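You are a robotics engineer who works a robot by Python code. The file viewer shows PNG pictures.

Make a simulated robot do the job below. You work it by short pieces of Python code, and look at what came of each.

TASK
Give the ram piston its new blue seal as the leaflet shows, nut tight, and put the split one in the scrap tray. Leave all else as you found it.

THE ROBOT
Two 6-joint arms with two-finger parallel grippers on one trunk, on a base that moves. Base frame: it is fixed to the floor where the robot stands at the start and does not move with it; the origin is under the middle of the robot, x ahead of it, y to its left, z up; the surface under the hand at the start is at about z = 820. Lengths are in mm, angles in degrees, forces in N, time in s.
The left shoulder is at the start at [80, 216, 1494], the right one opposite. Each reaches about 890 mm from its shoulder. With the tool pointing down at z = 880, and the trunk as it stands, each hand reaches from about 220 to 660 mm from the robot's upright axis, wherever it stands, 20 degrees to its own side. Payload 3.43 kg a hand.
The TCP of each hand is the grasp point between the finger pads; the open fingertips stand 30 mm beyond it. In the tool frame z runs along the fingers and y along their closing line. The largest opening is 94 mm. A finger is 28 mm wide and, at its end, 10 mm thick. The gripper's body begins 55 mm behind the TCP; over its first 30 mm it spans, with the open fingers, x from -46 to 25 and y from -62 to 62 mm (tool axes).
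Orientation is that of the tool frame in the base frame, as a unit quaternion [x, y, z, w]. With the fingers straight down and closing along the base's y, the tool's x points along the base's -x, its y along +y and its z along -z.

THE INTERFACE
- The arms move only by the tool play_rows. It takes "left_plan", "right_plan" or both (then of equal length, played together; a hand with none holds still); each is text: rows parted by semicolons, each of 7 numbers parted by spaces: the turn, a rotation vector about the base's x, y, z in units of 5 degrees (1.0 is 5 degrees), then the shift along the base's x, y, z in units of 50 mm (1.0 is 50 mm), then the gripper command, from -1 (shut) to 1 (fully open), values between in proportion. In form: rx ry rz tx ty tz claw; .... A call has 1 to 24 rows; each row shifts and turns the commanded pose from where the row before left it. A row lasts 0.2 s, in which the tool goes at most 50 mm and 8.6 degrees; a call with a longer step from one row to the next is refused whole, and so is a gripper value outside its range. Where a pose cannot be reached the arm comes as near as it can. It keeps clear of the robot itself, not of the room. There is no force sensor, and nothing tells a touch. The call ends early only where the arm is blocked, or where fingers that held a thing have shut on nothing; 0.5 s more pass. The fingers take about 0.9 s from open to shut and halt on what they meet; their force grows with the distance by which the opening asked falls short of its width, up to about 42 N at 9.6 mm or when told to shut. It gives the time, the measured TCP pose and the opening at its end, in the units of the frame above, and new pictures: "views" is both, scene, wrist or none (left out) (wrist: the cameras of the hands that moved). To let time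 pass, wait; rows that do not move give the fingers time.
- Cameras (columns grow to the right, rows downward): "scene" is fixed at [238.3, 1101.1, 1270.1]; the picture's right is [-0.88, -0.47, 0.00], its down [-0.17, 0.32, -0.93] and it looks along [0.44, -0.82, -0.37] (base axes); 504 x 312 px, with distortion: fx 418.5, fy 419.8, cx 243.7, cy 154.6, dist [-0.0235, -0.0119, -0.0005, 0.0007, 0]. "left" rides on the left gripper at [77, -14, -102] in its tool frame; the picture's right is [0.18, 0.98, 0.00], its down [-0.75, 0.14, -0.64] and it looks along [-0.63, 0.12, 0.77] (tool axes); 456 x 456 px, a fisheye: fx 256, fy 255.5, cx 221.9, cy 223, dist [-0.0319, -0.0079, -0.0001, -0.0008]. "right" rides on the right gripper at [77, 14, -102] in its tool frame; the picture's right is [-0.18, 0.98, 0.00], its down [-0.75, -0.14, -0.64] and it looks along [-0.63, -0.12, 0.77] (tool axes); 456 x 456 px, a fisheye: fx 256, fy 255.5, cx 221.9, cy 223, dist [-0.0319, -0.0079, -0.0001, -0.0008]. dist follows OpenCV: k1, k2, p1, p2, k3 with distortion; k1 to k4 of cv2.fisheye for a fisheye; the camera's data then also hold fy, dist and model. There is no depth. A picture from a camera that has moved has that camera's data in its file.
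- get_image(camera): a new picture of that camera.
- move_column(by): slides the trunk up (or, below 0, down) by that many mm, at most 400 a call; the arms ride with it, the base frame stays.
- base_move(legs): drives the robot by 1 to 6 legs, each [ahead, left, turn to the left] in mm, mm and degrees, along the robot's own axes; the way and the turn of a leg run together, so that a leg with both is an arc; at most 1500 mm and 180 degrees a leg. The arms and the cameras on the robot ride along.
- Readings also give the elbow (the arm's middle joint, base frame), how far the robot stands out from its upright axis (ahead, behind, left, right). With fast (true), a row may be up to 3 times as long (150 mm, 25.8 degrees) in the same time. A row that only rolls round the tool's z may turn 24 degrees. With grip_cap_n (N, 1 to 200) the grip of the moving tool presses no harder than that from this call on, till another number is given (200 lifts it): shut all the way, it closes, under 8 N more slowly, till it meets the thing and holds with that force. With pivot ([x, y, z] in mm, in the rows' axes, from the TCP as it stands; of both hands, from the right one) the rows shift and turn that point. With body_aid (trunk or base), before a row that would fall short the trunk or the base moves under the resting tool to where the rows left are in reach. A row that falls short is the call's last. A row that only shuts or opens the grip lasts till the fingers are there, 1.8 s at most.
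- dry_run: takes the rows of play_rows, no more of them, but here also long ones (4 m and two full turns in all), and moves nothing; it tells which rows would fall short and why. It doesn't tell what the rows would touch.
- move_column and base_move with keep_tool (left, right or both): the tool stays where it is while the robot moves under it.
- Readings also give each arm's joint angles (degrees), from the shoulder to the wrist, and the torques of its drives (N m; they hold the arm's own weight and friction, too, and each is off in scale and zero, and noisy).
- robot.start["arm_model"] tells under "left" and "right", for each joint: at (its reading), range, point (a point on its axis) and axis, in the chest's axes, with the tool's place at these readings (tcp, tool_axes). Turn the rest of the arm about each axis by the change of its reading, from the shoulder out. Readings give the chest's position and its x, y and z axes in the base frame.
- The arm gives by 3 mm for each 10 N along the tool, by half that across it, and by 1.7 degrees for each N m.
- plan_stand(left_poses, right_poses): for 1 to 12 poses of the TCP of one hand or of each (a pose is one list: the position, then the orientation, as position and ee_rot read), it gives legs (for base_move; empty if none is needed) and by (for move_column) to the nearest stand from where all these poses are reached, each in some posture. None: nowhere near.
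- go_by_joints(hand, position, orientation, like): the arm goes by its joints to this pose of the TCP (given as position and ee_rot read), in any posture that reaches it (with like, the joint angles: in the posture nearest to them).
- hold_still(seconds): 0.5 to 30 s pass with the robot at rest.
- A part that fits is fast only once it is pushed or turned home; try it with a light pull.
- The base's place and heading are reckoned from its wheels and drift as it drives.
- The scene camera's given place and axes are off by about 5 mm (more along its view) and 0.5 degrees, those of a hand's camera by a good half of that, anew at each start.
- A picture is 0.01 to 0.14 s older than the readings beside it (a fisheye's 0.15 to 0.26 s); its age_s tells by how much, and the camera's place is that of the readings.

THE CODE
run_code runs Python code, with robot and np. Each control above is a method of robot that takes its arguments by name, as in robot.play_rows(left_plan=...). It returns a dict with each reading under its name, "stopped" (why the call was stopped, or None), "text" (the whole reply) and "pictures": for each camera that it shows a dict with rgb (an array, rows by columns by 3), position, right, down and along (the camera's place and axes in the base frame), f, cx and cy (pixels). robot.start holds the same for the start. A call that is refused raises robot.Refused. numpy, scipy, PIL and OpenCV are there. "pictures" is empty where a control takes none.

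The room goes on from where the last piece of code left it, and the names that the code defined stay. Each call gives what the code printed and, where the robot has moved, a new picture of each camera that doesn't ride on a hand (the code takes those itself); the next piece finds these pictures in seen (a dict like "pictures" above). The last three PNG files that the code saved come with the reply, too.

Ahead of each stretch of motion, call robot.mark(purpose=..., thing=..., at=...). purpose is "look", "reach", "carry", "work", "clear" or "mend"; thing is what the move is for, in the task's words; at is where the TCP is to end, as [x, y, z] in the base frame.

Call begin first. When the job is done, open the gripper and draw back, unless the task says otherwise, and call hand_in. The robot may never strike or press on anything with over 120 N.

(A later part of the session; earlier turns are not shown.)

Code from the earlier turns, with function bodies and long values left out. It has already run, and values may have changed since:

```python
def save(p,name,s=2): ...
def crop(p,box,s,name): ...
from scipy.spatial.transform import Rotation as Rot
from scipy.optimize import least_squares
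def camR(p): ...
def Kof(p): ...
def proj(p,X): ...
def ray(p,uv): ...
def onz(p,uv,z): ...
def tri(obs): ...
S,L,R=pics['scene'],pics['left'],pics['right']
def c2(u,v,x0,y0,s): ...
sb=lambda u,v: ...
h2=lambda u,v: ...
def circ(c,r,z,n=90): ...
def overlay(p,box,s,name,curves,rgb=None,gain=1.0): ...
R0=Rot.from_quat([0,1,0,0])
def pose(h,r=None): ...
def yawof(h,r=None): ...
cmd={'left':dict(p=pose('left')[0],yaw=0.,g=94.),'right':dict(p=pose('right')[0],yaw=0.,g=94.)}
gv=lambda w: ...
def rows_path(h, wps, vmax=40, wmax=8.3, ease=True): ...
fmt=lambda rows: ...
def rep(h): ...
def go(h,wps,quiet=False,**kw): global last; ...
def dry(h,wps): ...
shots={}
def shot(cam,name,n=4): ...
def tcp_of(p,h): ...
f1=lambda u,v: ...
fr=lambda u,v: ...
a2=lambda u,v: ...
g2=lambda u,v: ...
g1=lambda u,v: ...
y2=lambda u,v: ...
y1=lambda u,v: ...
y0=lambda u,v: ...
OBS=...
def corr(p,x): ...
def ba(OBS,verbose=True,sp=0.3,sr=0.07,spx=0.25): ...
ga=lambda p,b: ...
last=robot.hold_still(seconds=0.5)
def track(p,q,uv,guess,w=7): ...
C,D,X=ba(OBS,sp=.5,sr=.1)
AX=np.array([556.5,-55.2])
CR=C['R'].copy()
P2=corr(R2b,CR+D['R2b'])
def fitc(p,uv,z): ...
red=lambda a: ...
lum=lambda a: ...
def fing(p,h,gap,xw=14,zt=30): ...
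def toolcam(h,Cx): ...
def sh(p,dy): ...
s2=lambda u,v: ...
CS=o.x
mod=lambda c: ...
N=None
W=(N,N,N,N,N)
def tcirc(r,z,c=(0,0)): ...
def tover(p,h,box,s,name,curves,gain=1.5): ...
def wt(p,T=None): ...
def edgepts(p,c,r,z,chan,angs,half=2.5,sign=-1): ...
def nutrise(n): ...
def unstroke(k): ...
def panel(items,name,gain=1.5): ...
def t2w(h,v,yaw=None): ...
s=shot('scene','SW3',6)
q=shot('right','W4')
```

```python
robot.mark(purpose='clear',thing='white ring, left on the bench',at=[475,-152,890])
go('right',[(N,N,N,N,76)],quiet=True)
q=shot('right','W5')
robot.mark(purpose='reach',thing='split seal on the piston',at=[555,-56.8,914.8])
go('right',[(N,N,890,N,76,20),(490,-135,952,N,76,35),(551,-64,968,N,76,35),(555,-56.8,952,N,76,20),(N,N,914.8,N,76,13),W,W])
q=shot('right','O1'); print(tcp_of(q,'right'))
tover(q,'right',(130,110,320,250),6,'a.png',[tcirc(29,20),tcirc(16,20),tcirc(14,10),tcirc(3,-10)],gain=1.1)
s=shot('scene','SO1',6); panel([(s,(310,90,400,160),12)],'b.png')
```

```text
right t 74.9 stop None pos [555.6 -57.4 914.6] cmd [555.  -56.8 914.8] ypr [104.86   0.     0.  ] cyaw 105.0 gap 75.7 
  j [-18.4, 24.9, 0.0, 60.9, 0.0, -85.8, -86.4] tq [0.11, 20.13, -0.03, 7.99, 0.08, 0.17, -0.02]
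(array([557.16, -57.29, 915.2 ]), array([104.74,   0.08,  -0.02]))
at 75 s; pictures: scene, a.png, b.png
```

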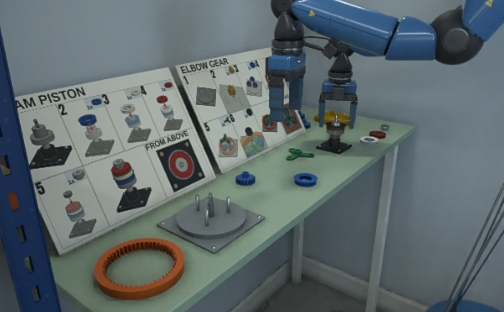

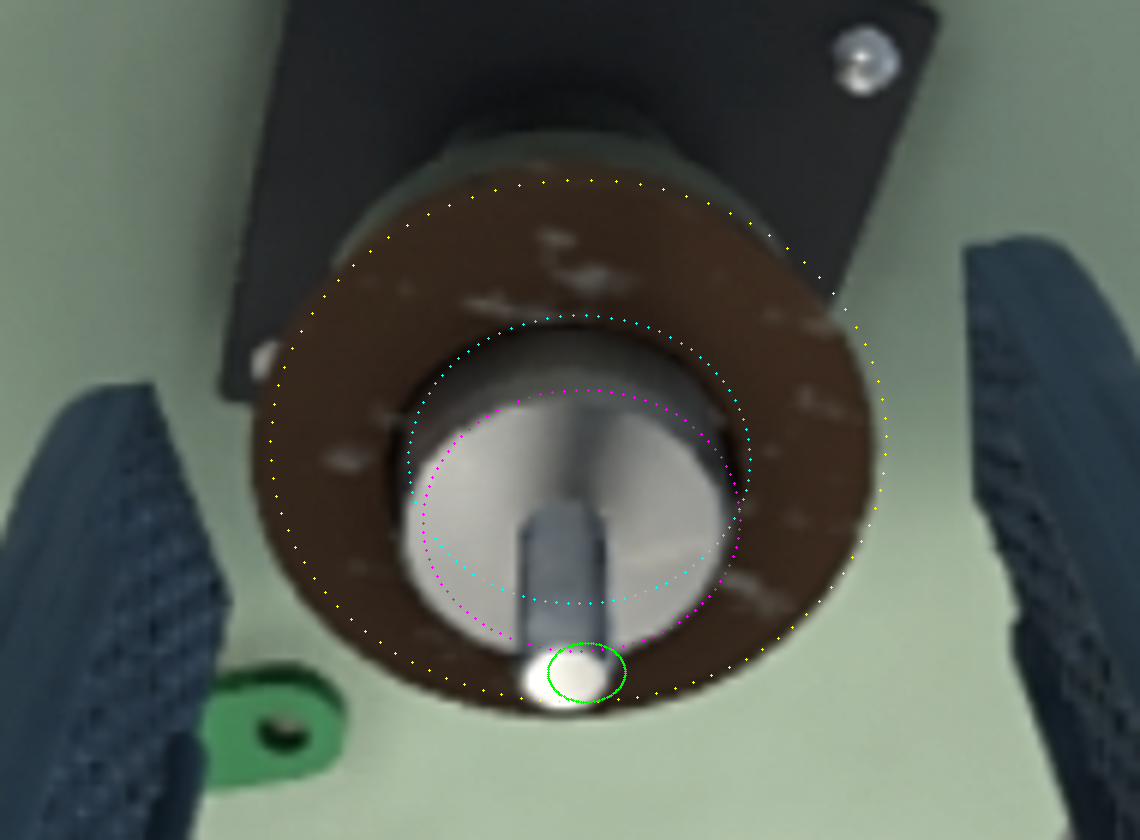

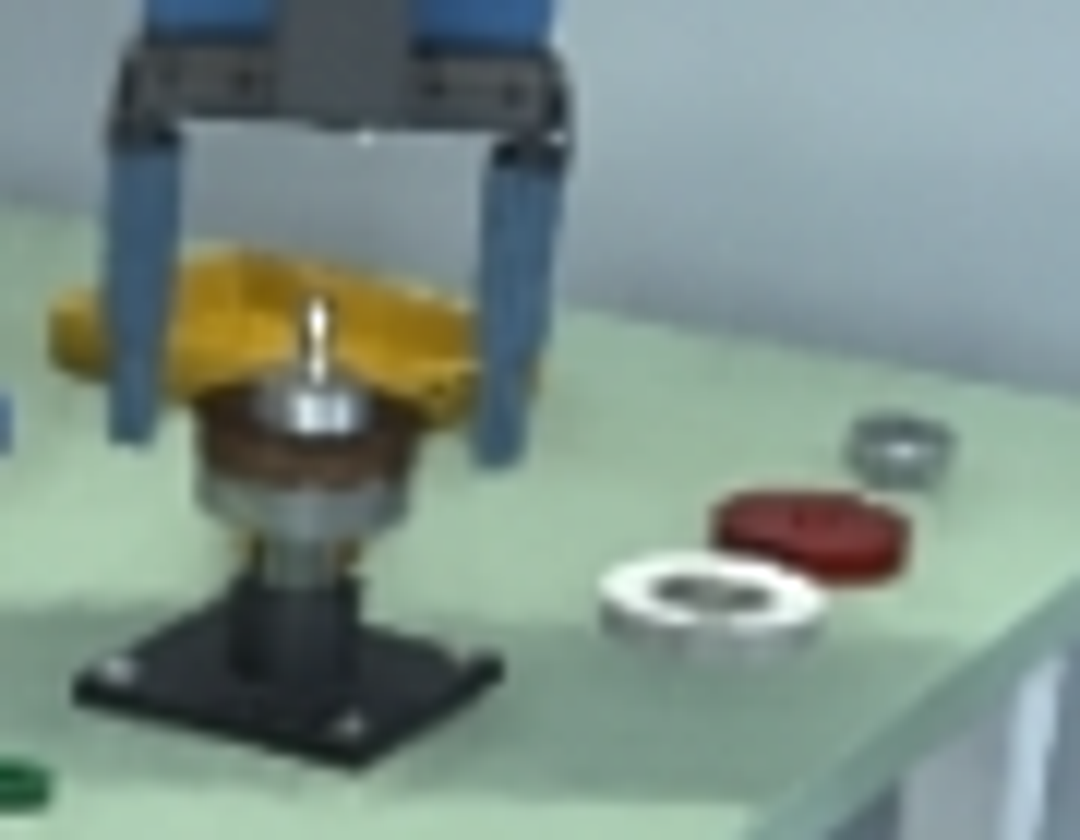

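```python
go('right',[(555.6,-56.5,N,N,70),(N,N,N,N,0)],grip_cap_n=35)
q=shot('right','O2')
robot.mark(purpose='work',thing='split seal: draw it off the hub',at=[556.4,-56.2,968])
go('right',[(556.2,-56.3,924,N,0,3),W])
q=shot('right','O3'); print(tcp_of(q,'right'))
panel([(shots[n],(150,100,300,250),4) for n in ['O2','O3']],'a.png',1.2)
s=shot('scene','SO3',6); panel([(s,(310,90,365,160),12)],'b.png')
```

```text
right t 76.2 stop None pos [554.4 -56.1 915.1] cmd [555.6 -56.5 914.8] ypr [104.86   0.02  -0.16] cyaw 105.0 gap 56.6 
  j [-18.5, 25.1, 0.0, 60.6, 0.0, -85.6, -86.3] tq [0.21, 16.98, -0.21, 7.85, 0.01, -0.26, 0.02]
right t 77.4 stop None pos [555.3 -55.7 923.2] cmd [556.2 -56.3 924. ] ypr [104.86   0.     0.  ] cyaw 105.0 gap 56.6 
  j [-18.6, 24.7, 0.0, 62.7, 0.0, -87.3, -86.3] tq [0.47, 18.12, -0.12, 8.61, -0.01, -0.42, -0.02]
(array([555.42, -56.61, 921.75]), array([104.82,   0.16,   0.13]))
at 77 s; pictures: scene, a.png, b.png
```

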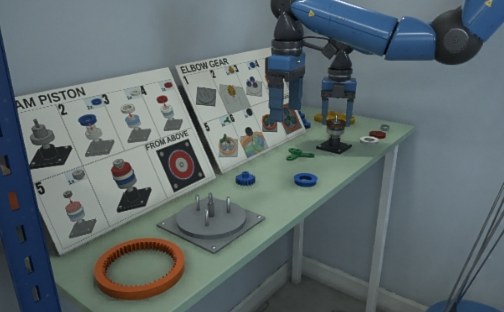

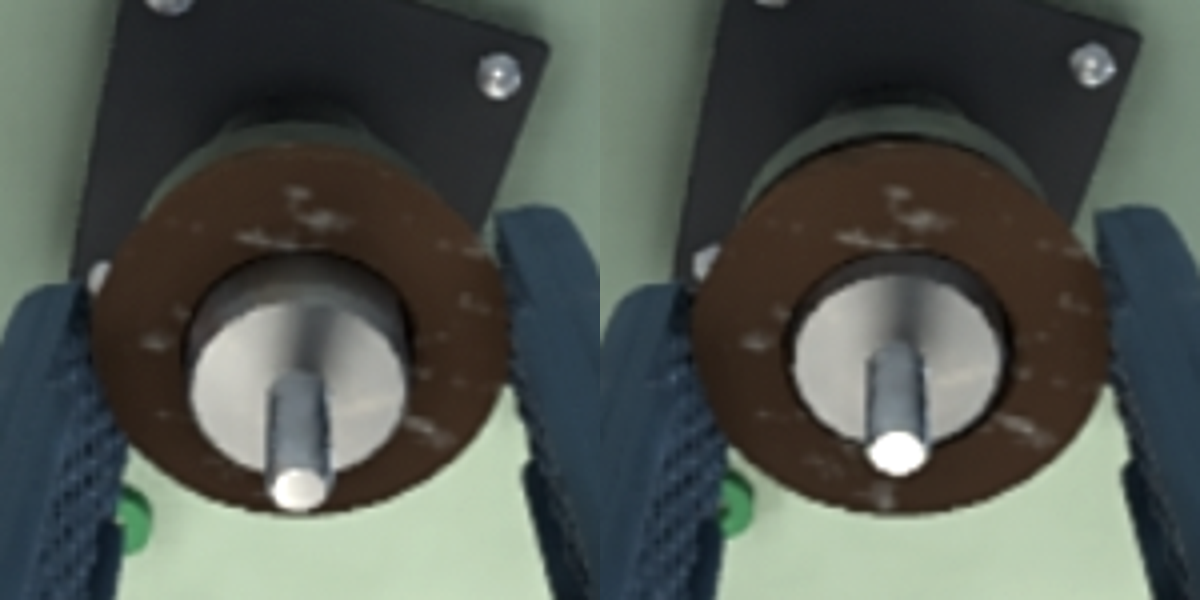

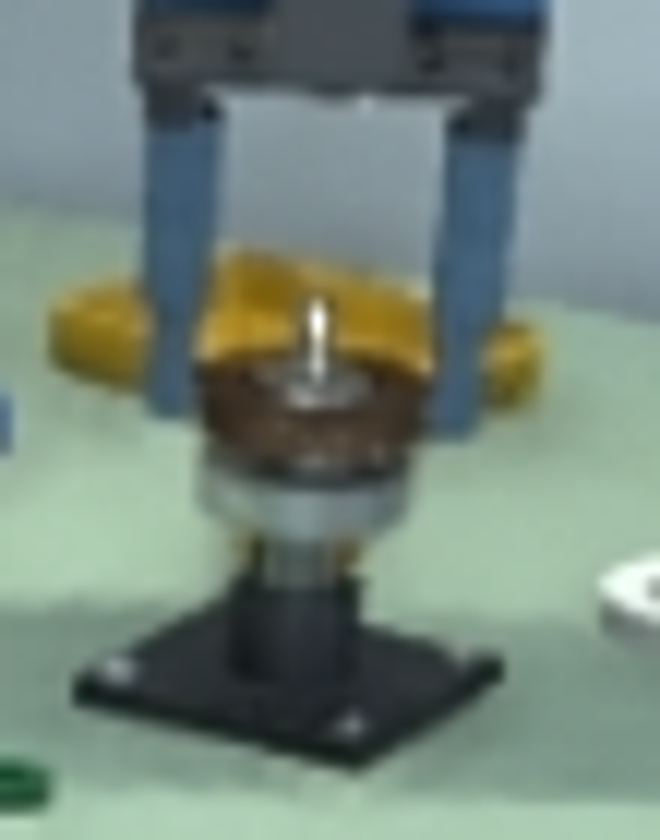

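```python
Sc=corr(S,CS)
for uv in [(1011,155),(990,178),(968,150),(990,128)]:
    d=ray(Sc,c2(*uv,0,0,3))[0]; t=(250-Sc['position'][1])/d[1]; print(Sc['position']+t*d-[581.4,264.4,1032.7])
C4=corr(shots['C4'],CR)
print(onz(C4,[h2(30,326),h2(88,42)],845), onz(P2,[h2(745,368),h2(775,443),h2(884,367),h2(872,284)],843))
N1=corr(shots['N1'],CR); print(onz(N1,[h2(798,371),h2(690,2)],822), onz(N1,[h2(660,440),h2(680,505)],0))
dry('right',[(N,N,970,N,0),(628,-302,925,69,0),(628,-302,900,69,0),(628,-302,880,69,0),(628,-302,865,69,0),(628,-302,855,69,0)])
```

```text
[-99.34 -14.4  112.98]
[-85.81 -14.4   96.67]
[-69.02 -14.4  114.49]
[-83.53 -14.4  129.95]
[[ 596.15 -244.65  845.  ]
 [ 559.08 -324.94  845.  ]] [[ 592.09 -246.94  843.  ]
 [ 565.23 -324.45  843.  ]
 [ 674.66 -365.82  843.  ]
 [ 703.75 -291.34  843.  ]]
[[ 371.9  -387.77  822.  ]
 [ 501.56 -412.92  822.  ]] [[-443.25 -254.28    0.  ]
 [-727.18 -199.93    0.  ]]
right hand would fall short: row 4, 5, 6 (row 4: the arm is stretched; short by 7.0 mm and 0.0 degrees; the last pose is in reach with the trunk moved by -150.0 mm; with body_aid the robot looks for a place from which the rows are in reach)
at 77 s; pictures: scene
```

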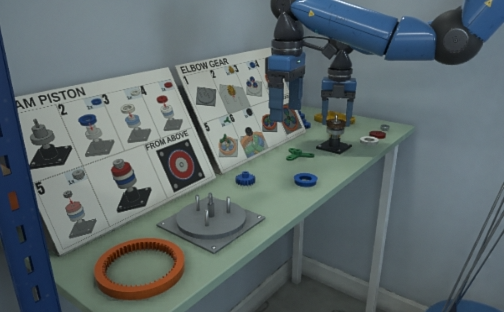

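```python
robot.mark(purpose='carry',thing='split seal, to the scrap tray',at=[629,-304,856])
go('right',[(556.4,-56.2,940,N,0,8),(N,N,970,N,0,15),(570,-105,968,97,0,35),(622,-286,932,72,0,45),(629,-304,925,69.5,0,22)])
last=robot.move_column(by=-55); print(last['text'])
for h in cmd: cmd[h]['p'][2]-=55
q=shot('right','T1'); print(tcp_of(q,'right')); save(q,'a.png')
Q=corr(q,CR); t,_=tcp_of(q,'right')
def footprint(t,yaw,gap,z):
    out=[]; Rt=(Rot.from_euler('z',yaw,degrees=True)*R0).as_matrix()
    for sg in (1,-1):
        cs=np.array([[14,sg*(gap/2+2),0],[-14,sg*(gap/2+2),0],[-14,sg*(gap/2+13),0],[14,sg*(gap/2+13),0],[14,sg*(gap/2+2),0]])
        pts=np.vstack([np.linspace(cs[i],cs[i+1],15) for i in range(4)]); out.append(np.r_[t[:2],z]+pts@Rt.T)
    return out
overlay(Q,(60,40,400,280),4,'b.png',[circ(t,29,844)]+footprint(t,69.5,72,844))
```

```text
right t 80.5 stop None pos [ 630.3 -305.9  927.1] cmd [ 629. -304.  925.] ypr [69.06  0.09  0.06] cyaw 69.5 gap 56.6 
  j [9.3, 38.1, 0.0, 40.3, -0.1, -78.4, -78.5] tq [-0.02, 23.59, -0.2, 8.14, 0.04, 0.06, -0.03]
clock: 81.8
left_position: [580.1, 264.1, 977.8]
left_ee_rot: [0.0, 1.0, 0.0, 0.0]
left_finger_gap: 94.2
left_joint angles: [5.5, 25.3, 0.0, 81.6, 0.0, -106.9, -5.5]
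left_joint torques: [1.32, 16.36, 0.06, 6.96, 0.08, 0.04, -0.08]
left_elbow: [269.4, 236.5, 1128.8]
right_position: [629.4, -305.4, 871.6]
right_ee_rot: [-0.568, 0.823, 0.0, -0.001]
right_finger_gap: 56.6
right_joint angles: [9.3, 38.0, 0.0, 40.6, 0.0, -78.6, -78.5]
right_joint torques: [-0.01, 23.29, -0.06, 8.54, 0.05, 0.1, 0.05]
right_elbow: [329.7, -257.1, 1174.6]
trunk travel left (down, up): [-771.0, 69.0]
robot x, y, heading: [2.8, -0.5, 0.2]
stands out: [683.0, 332.0, 326.0, 400.0]
chest position: [0.2, -0.6, 1438.8]
chest axes: [[1.0, 0.0, 0.0], [0.0, 1.0, 0.0], [0.0, 0.0, 1.0]]
(array([ 628.79, -305.65,  871.44]), array([69.13,  0.05,  0.  ]))
at 82 s; pictures: scene, a.png, b.png
```

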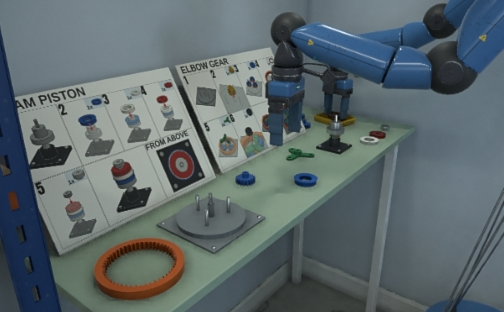

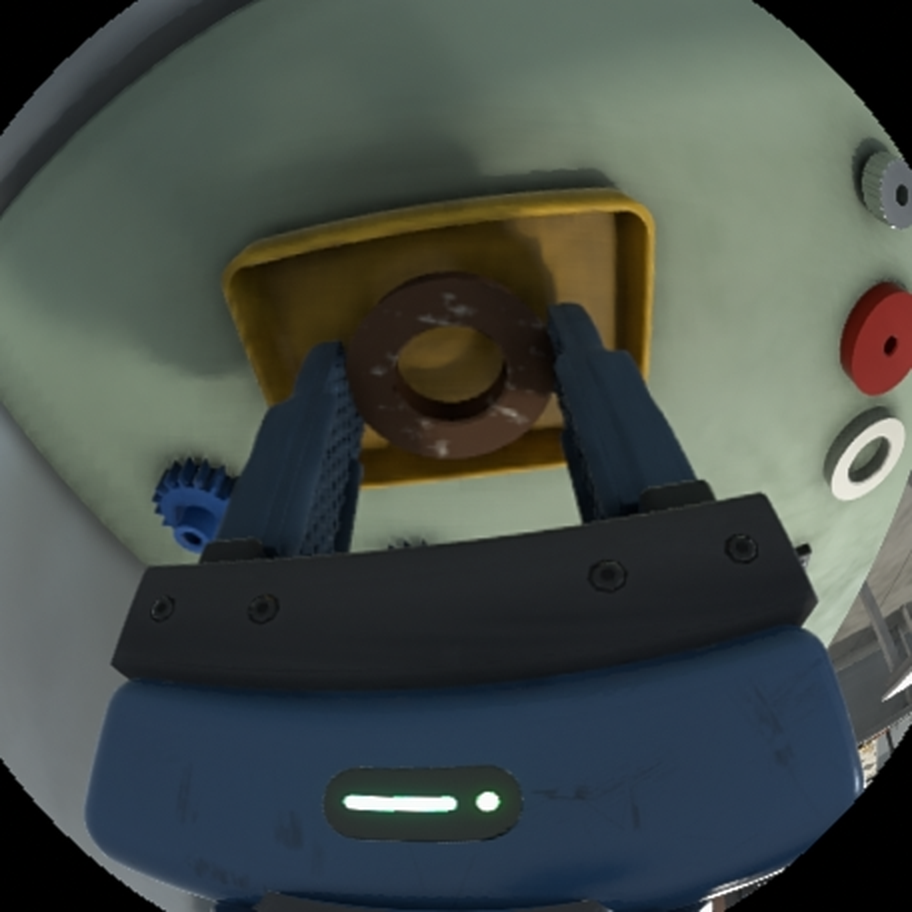

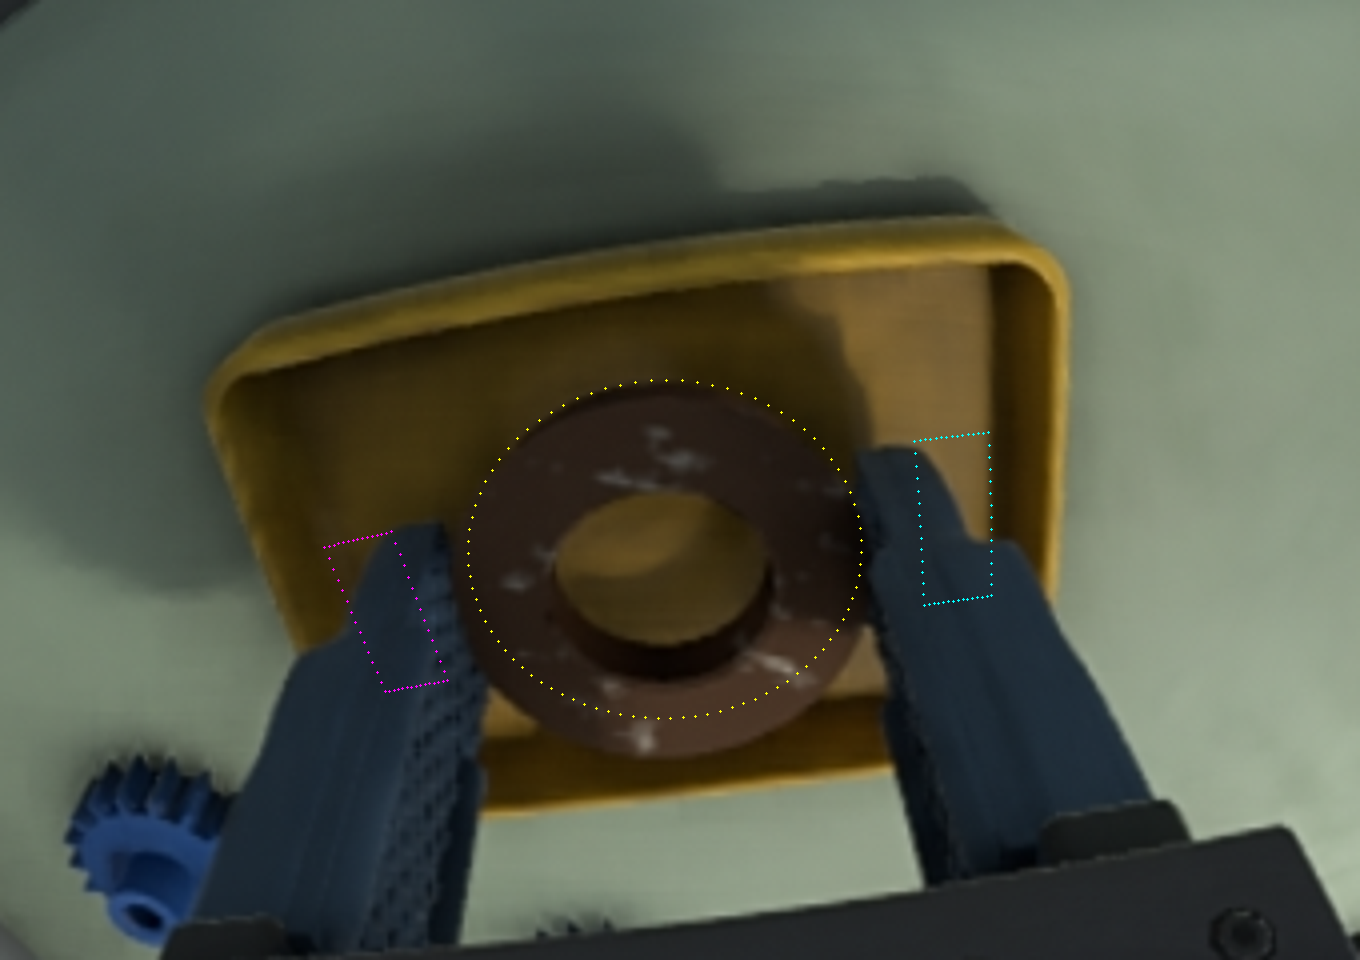

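```python
go('right',[(631,-305.5,860,N,0,10),(N,N,854.5,N,0,4),W,W])
q=shot('right','T2'); print(tcp_of(q,'right')); 
L1=shot('left','L1'); print(tcp_of(L1,'left')); save(L1,'a.png')
panel([(L,(0,50,110,170),6),(L1,(0,50,110,170),6)],'b.png',1.0)
```

```text
right t 83.0 stop None pos [ 631.6 -306.1  857.5] cmd [ 631.  -305.5  854.5] ypr [69.22  0.19  0.13] cyaw 69.5 gap 56.6 
  j [9.3, 41.2, 0.0, 31.7, 0.0, -73.1, -78.6] tq [-0.21, 21.28, -0.41, 7.24, 0.11, 0.44, 0.03]
(array([ 631.9 , -306.2 ,  855.85]), array([69.17,  0.09,  0.13]))
(array([580.45, 263.38, 978.82]), array([-0.12, -0.01,  0.02]))
at 83 s; pictures: scene, a.png, b.png
```

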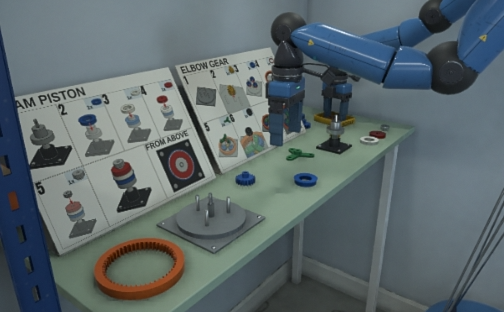

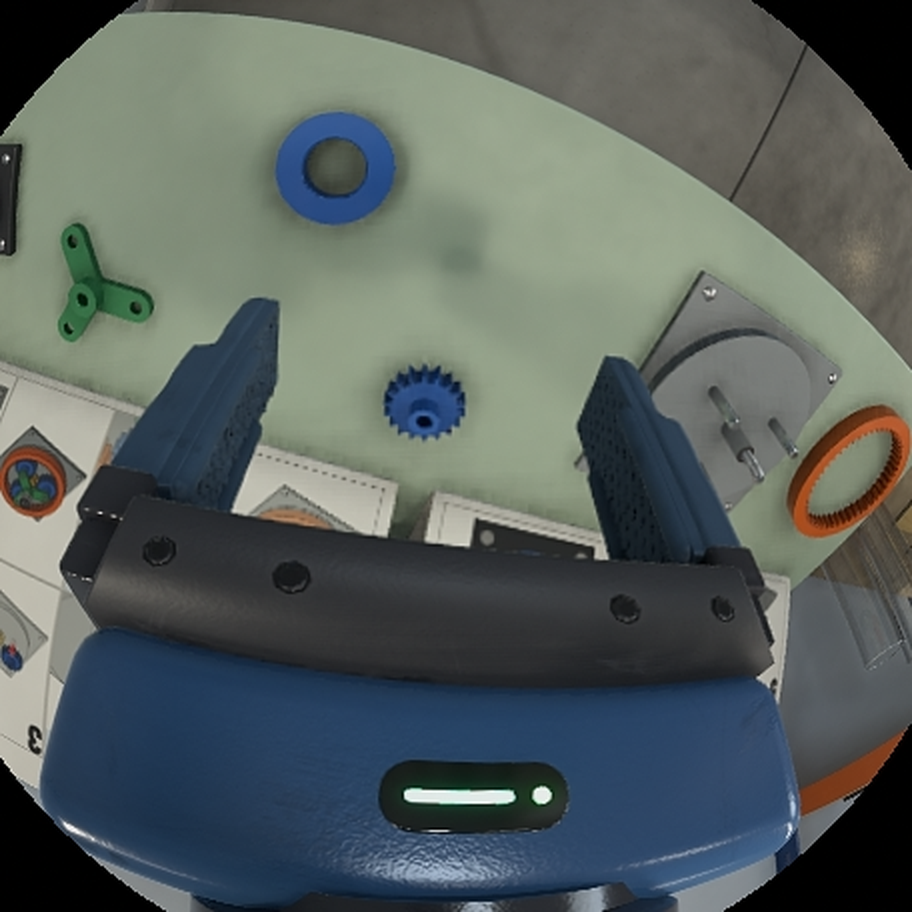

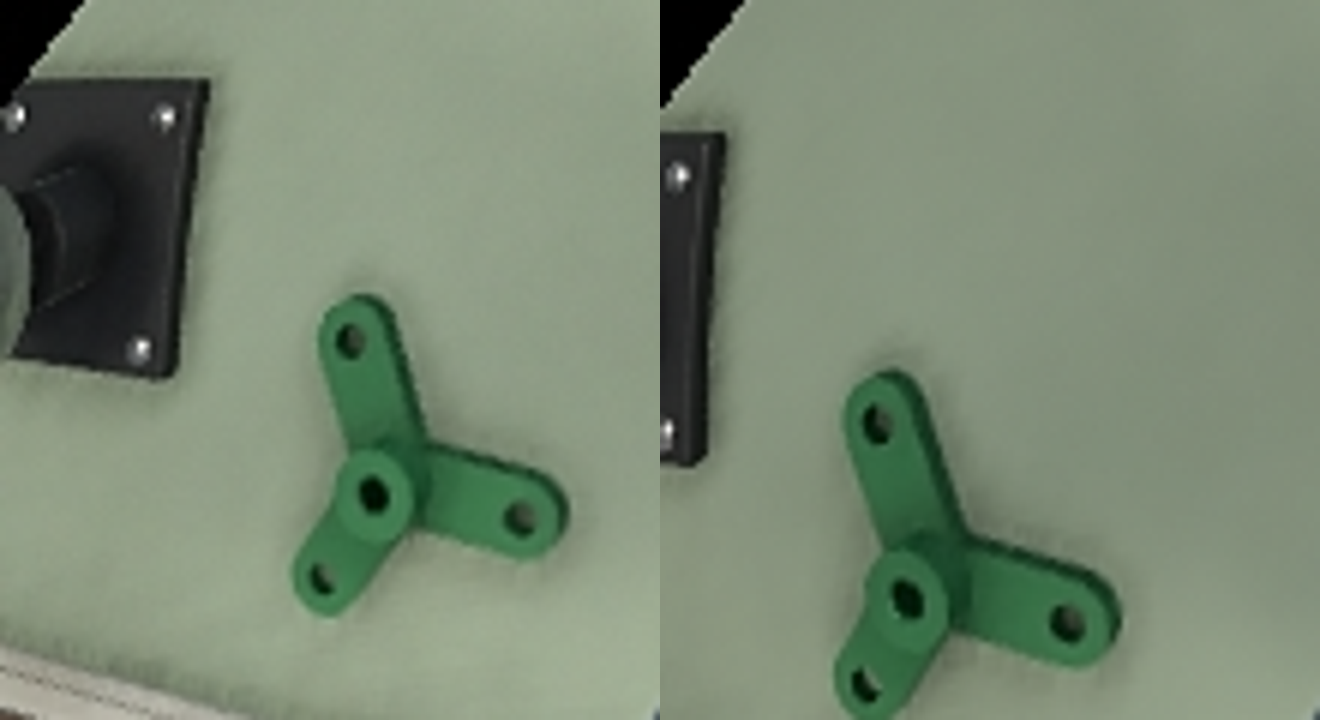

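```python
l0=lambda u,v:c2(u,v,0,50,6); l1=lambda u,v:c2(u-660,v,0,50,6)
for n,a,b in [('boltA',(164,117),(678,176)),('boltC',(139,349),None),('g1',(349,340),(877,424)),('g2',(520,518),(1067,622)),('ghub',(374,495),(907,598))]:
    OBS[n]['L0']=l0(*a)
    if b: OBS[n]['L1']=l1(*b)
dz=np.array([0,0,1.3])
def fL(x):
    r=[]
    for n in ('boltA','boltC','g1','g2','ghub'):
        for s_ in ('L0','L1'):
            if s_ in OBS[n]: r+=list((proj(corr(shots[s_],x),X[n]+dz)[0]-OBS[n][s_])/0.8)
    T=toolcam('left',x)
    r+=list((proj(T,[12.4,-49.5,30])[0]-h2(279,301))/.6); r+=list((proj(T,[12.4,49.5,30])[0]-h2(604,356))/.6)
    return np.r_[r,x/np.array([2,2,2,.25,.25,.25])]
o=least_squares(fL,np.zeros(6)); CL=o.x; print(CL,o.fun)
blue=lambda a:a[...,2]-a[...,0]
for s_ in ('L0','L1'):
    Q=corr(shots[s_],CL); c0=onz(Q,h2(*{'L0':(354,153),'L1':(335,167)}[s_]),834)[0]
    print(s_,fitc(Q,edgepts(Q,c0,29,834,blue,np.arange(0,360,6),3,-1),834))
print(onz(corr(S,CS),sb(310,935),833), onz(P2,h2(48,106),833))
```

```text
[-0.   -0.09  0.06  0.4  -0.65  0.05] [-0.23 -1.12  0.19 -0.79 -0.85 -0.13  0.66  0.06  1.04  0.2   0.1   0.83
  0.88  1.48  0.37  0.44  1.28  1.07 -1.44 -0.55  0.46 -0.24 -0.   -0.04
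  0.03  1.61 -2.59  0.18]
L0 (array([548.71, 207.15,  29.14]), np.float64(0.12412794294584835))
L1 (array([548.6 , 206.37,  29.24]), np.float64(0.08260803619469148))
[[549.1  208.92 833.  ]] [[549.25 205.65 833.  ]]
at 83 s; pictures: none, as the robot has not moved
```

```python
def go2(wl,wr,**kw):
    global last
    rl,cl=rows_path('left',wl); rr,cr=rows_path('right',wr); n=max(len(rl),len(rr))
    rl+=[[0]*6+[rl[-1][6]]]*(n-len(rl)); rr+=[[0]*6+[rr[-1][6]]]*(n-len(rr))
    for i in range(0,n,24):
        last=robot.play_rows(left_plan=fmt(rl[i:i+24]),right_plan=fmt(rr[i:i+24]),**kw)
        if last['stopped']: print(last['text']); break
    cmd['left']=dict(p=cl[:3].copy(),yaw=cl[3],g=cl[4]); cmd['right']=dict(p=cr[:3].copy(),yaw=cr[3],g=cr[4])
    rep('left'); rep('right')
robot.mark(purpose='clear',thing='split seal, left in the scrap tray',at=[545,-255,920])
go('right',[(N,N,N,N,69)])
q=shot('right','T3'); crop(q,(80,60,360,280),3,'c.png')
robot.mark(purpose='reach',thing='new blue seal',at=[548.7,206.6,854])
go2([(552,213,900,N,78,25),(548.7,206.6,880,N,78,22),(N,N,854,N,78,9),W,W],[(N,N,870,N,69,16),(N,N,905,N,69,20),(545,-255,920,86,76,25)])
q=shot('left','B1'); print(tcp_of(q,'left'))
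TL=toolcam('left',CL); Q=wt(q,TL)
uv=edgepts(Q,(0,0),29,20,blue,np.arange(0,360,4),4,-1)
for z in (19,20,21,22): print(z,fitc(Q,uv,z))
tover(q,'left',(130,110,320,250),6,'a.png',[tcirc(29,20),tcirc(16,20)],gain=1.1)
Q=wt(shots['O1']); uv=edgepts(Q,(-.5,-1.4),29,20,lum,np.r_[90:270:4,-35:35:4],2,1)
for z in (19,20): print('old',z,fitc(Q,uv,z))
```

```text
right t 84.0 stop None pos [ 630.9 -306.8  854.5] cmd [ 631.  -305.5  854.5] ypr [69.22  0.19  0.13] cyaw 69.5 gap 68.7 
  j [9.4, 41.2, 0.0, 31.5, -0.1, -72.8, -78.7] tq [-0.02, 23.2, -0.29, 8.06, 0.11, 0.08, 0.0]
left t 86.3 stop None pos [549.4 206.7 859.9] cmd [548.7 206.6 854. ] ypr [ 0.23 -0.23  1.03] cyaw 0.0 gap 78.0 
  j [-1.6, 18.9, 0.0, 70.0, -1.1, -88.7, 1.8] tq [0.88, 9.73, 0.41, 2.88, 0.61, 0.4, -0.08]
right t 86.3 stop None pos [ 542.6 -257.9  920.3] cmd [ 545. -255.  920.] ypr [85.38 -0.01 -0.16] cyaw 86.0 gap 76.0 
  j [5.0, 17.9, 0.0, 82.4, -0.1, -100.2, -90.5] tq [0.25, 17.8, -0.53, 8.75, 0.12, 0.02, -0.03]
(array([548.78, 205.26, 861.11]), array([ 0.17, -0.3 ,  1.14]))
19 (array([ 0.9 ,  0.18, 28.17]), np.float64(1.9660915037095061))
20 (array([ 0.27,  0.3 , 28.41]), np.float64(1.982386863088783))
21 (array([-0.36,  0.42, 28.64]), np.float64(1.9986822831233924))
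22 (array([-0.98,  0.54, 28.87]), np.float64(2.0149777593542173))
old 19 (array([-0.37, -1.64, 29.54]), np.float64(0.43185443707689447))
old 20 (array([-1.  , -1.75, 29.79]), np.float64(0.4355987106499088))
at 86 s; pictures: scene, c.png, a.png
```

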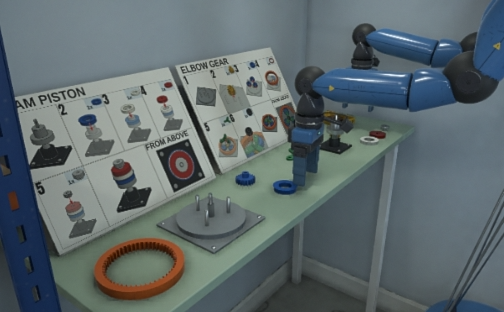

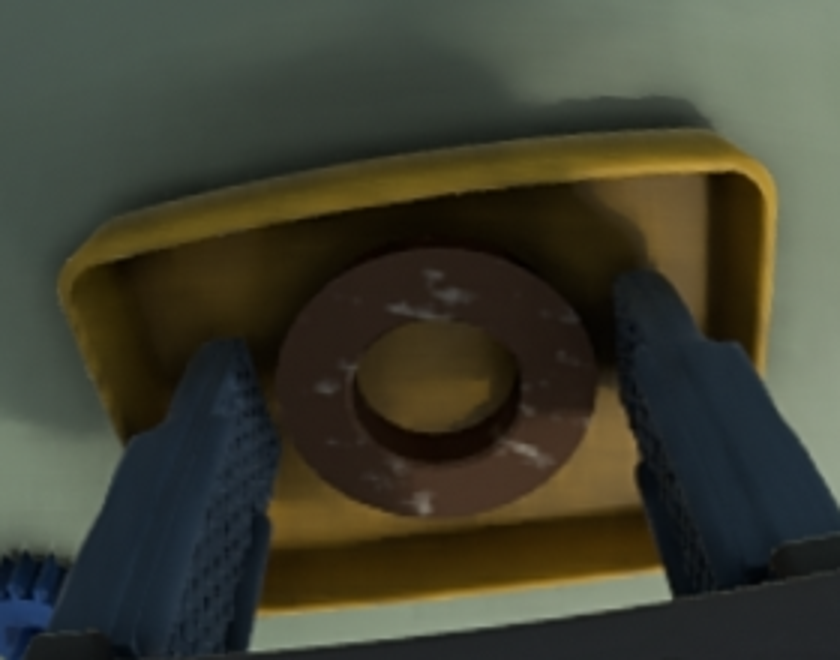

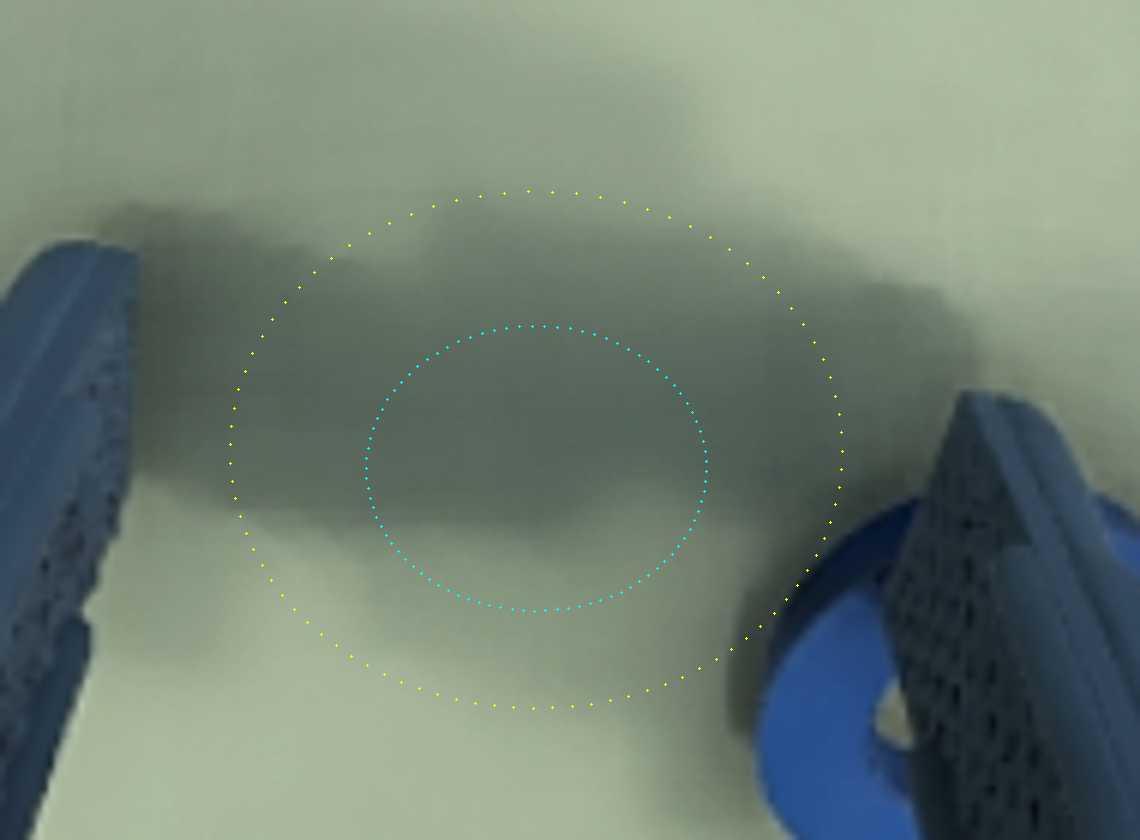

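```python
s0=shot('scene','SB1',6)
robot.mark(purpose='mend',thing='new blue seal: lift the finger off it',at=[548.7,206.6,885])
go('left',[(N,N,868,N,78,8),(N,N,885,N,78,17),W,W])
q=shot('left','B2'); print(tcp_of(q,'left')); save(q,'a.png')
s=shot('scene','SB2',6); panel([(s0,(255,140,335,210),9),(s,(255,140,335,210),9)],'b.png',1.3)
```

```text
left t 87.6 stop None pos [548.3 207.2 884.5] cmd [548.7 206.6 885. ] ypr [0.   0.11 0.  ] cyaw 0.0 gap 78.0 
  j [-1.1, 18.3, 0.0, 75.5, 0.0, -93.8, 1.1] tq [1.06, 15.1, 0.52, 5.94, 0.08, -0.08, -0.03]
(array([547.54, 205.81, 885.34]), array([-0.1 ,  0.05,  0.03]))
at 88 s; pictures: scene, a.png, b.png
```

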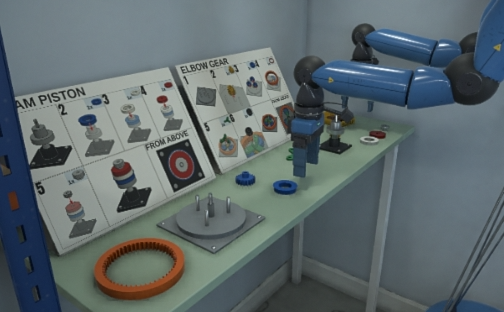

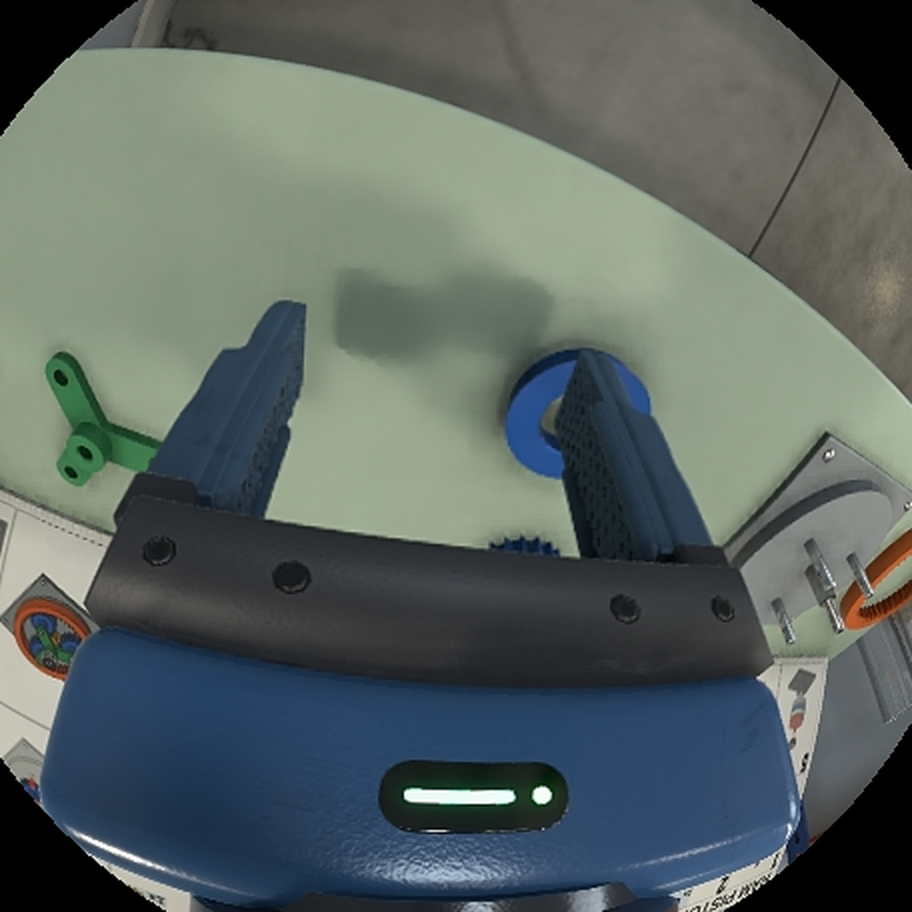

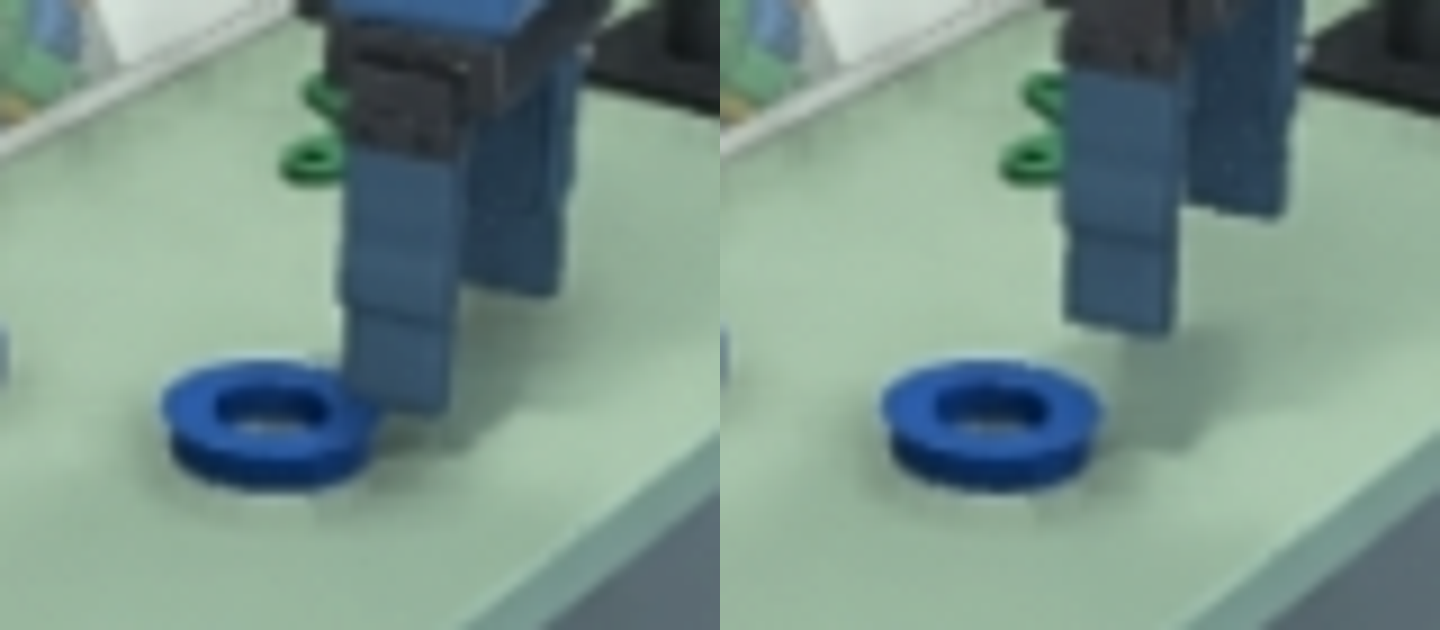

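```python
Q=corr(shots['B2'],CL); c0=onz(Q,h2(578,417),832.5)[0]
f=fitc(Q,edgepts(Q,c0,29,832.5,blue,np.r_[240:350:4,95:125:4],3,-1),832.5); print(c0,f, onz(corr(S,CS),c2(992-720,408,255,140,9),832.5))
B=f[0][:2]
assert abs(f[0][2]-29.2)<1
robot.mark(purpose='reach',thing='new blue seal',at=[B[0],B[1],852])
go('left',[(B[0],B[1],876,N,78,25),(N,N,870,N,78),W,W])
q=shot('left','B3'); print(tcp_of(q,'left'))
Q=wt(q,TL); uv=edgepts(Q,(0,0),29,38,blue,np.arange(40,320,4),4,-1)
for z in (36,37,38,39): print(z,fitc(Q,uv,z))
tover(q,'left',(130,100,320,240),6,'a.png',[tcirc(29,38),tcirc(16,38)],gain=1.1)
```

```text
[574.87 266.08 832.5 ] (array([577.89, 268.03,  29.88]), np.float64(0.14133597038464837)) [[578.32 269.21 832.5 ]]
left t 88.9 stop None pos [578.9 266.5 870.2] cmd [577.89 268.03 870.  ] ypr [0. 0. 0.] cyaw 0.0 gap 78.0 
  j [5.9, 24.8, 0.0, 62.9, 0.0, -87.7, -5.9] tq [0.7, 16.22, 0.2, 6.97, -0.04, -0.18, -0.02]
(array([578.32, 265.2 , 870.08]), array([-0.21,  0.08, -0.07]))
36 (array([ 1.55,  0.06, 29.44]), np.float64(0.06718511674963795))
37 (array([ 1.  ,  0.16, 29.65]), np.float64(0.06767331708627462))
38 (array([ 0.45,  0.27, 29.86]), np.float64(0.06816152378671322))
39 (array([-0.09,  0.37, 30.08]), np.float64(0.06864973665182385))
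at 89 s; pictures: scene, a.png
```

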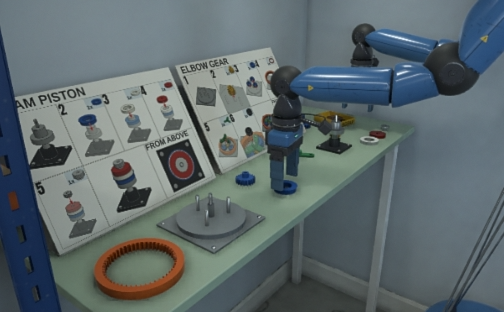

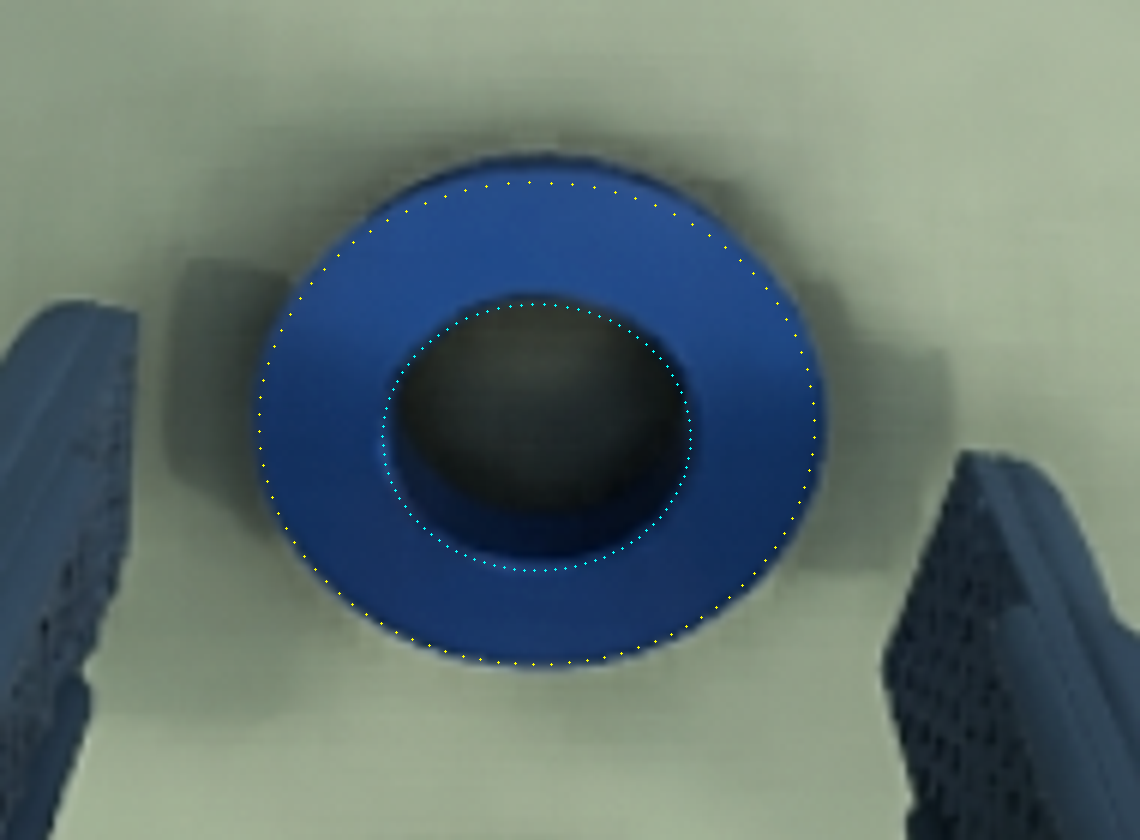

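```python
go('left',[(B[0]-0.8,B[1]+.2,852.5,N,72,7),W])
q=shot('left','B4'); Q=wt(q,TL); f=fitc(Q,edgepts(Q,(0,0),29.5,20,blue,np.arange(40,320,4),4,-1),20); print(f)
assert f[1]<.4 and np.hypot(*f[0][:2])<3
go('left',[(N,N,N,N,0)],grip_cap_n=35)
q=shot('left','B5'); print(tcp_of(q,'left'))
Q=wt(q,TL); print(fitc(Q,edgepts(Q,(0,0),29.5,20,blue,np.r_[30:60:3,125:235:4,300:330:3],3,-1),20))
tover(q,'left',(130,110,320,250),6,'a.png',[tcirc(29.5,20),tcirc(16,20)],gain=1.3)
s=shot('scene','SB5',6); panel([(s,(255,140,335,210),9)],'b.png',1.3)
dry('left',[(N,N,880,0,0),(562,40,972,-30,0),(556,-55,972,-40,0),(556,-55,908,-40,0)])
```

```text
left t 89.9 stop None pos [575.  267.9 852.4] cmd [577.09 268.23 852.5 ] ypr [0.   0.11 0.  ] cyaw 0.0 gap 72.2 
  j [6.1, 24.8, 0.0, 59.7, 0.0, -84.7, -6.1] tq [1.01, 16.28, 0.04, 6.43, 0.06, 0.01, -0.01]
(array([ 1.06, -1.04, 28.99]), np.float64(0.08731643420454091))
left t 91.3 stop None pos [575.4 267.8 852.4] cmd [577.09 268.23 852.5 ] ypr [0.   0.23 0.  ] cyaw 0.0 gap 56.8 
  j [6.1, 25.0, 0.0, 59.5, 0.0, -84.6, -6.1] tq [1.29, 16.68, 0.5, 6.1, 0.11, -0.05, -0.03]
(array([575.3 , 267.86, 854.07]), array([-0.08,  0.18,  0.04]))
(array([-1.99, -0.1 , 29.93]), np.float64(0.26352339213865933))
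every row is in reach
at 91 s; pictures: scene, a.png, b.png
```

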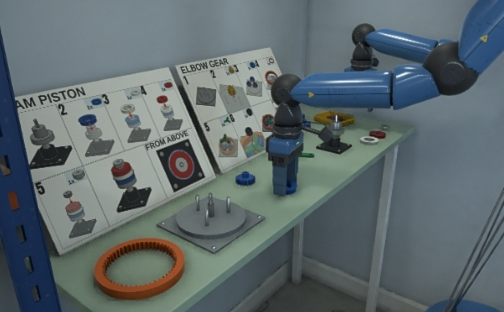

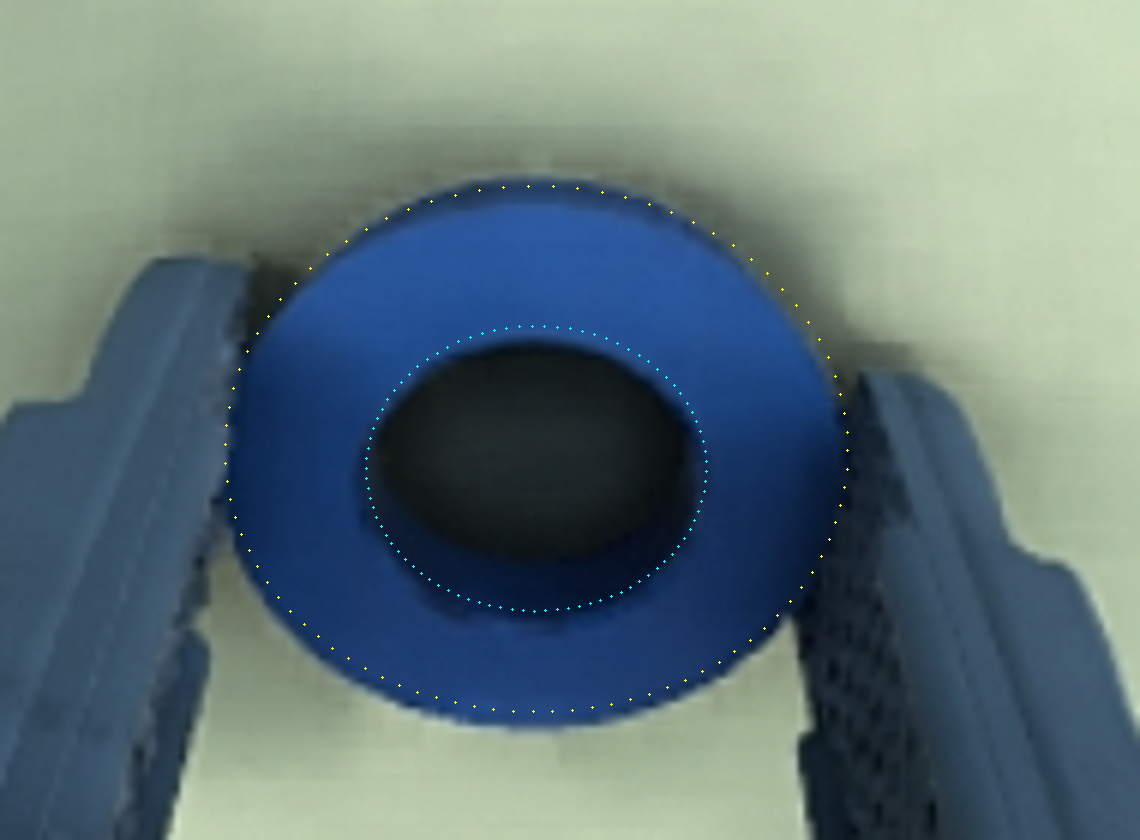

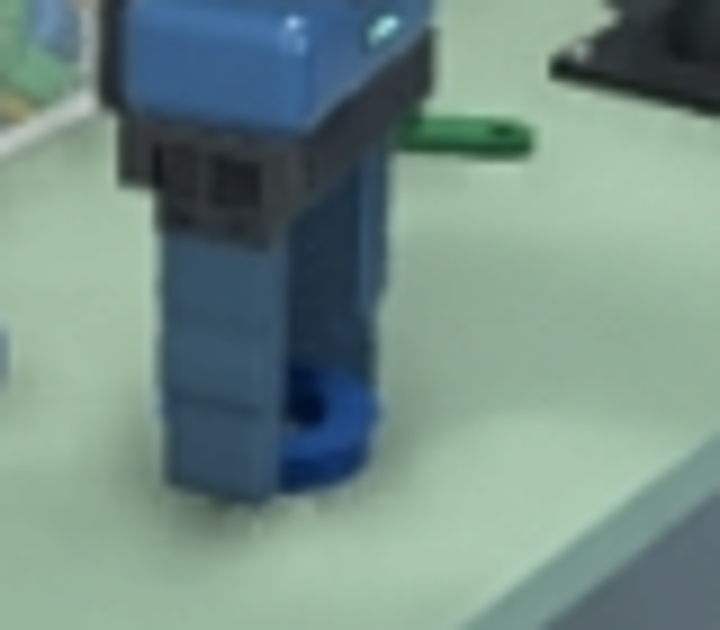

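```python
robot.mark(purpose='carry',thing='new blue seal, onto the piston',at=[555.8,-54,915])
go('left',[(N,N,872,-3,0,15),(566,110,960,-24,0,42),(557,-35,974,-38,0,42),(555.8,-54,972,-40,0,15),(N,N,944,N,0,10),W,W,W])
q=shot('left','B6'); print(tcp_of(q,'left')); save(q,'c.png')
Q=corr(q,CL)
pm=lambda c:[circ(c,3,926),circ(c,14,906),circ(c,27,884),circ(c,27,872)]+[circ(X[n],4,830.5,20) for n in ('boltA','boltB','boltC','boltD')]
overlay(Q,(130,80,320,250),6,'a.png',pm(AX),gain=1.3)
s=shot('scene','SB6',6); panel([(s,(310,90,365,160),14)],'b.png',1.4)
```

```text
left t 95.2 stop None pos [555.6 -51.9 943.5] cmd [555.8 -54.  944. ] ypr [-40.13   0.14  -0.29] cyaw -40.0 gap 56.8 
  j [-29.4, 32.5, 0.0, 63.4, 0.2, -96.0, -10.7] tq [0.36, 19.42, 0.09, 6.65, 0.01, -0.1, 0.03]
(array([556.27, -53.23, 943.83]), array([-40.19,   0.1 ,  -0.14]))
at 95 s; pictures: scene, c.png, a.png, b.png
```

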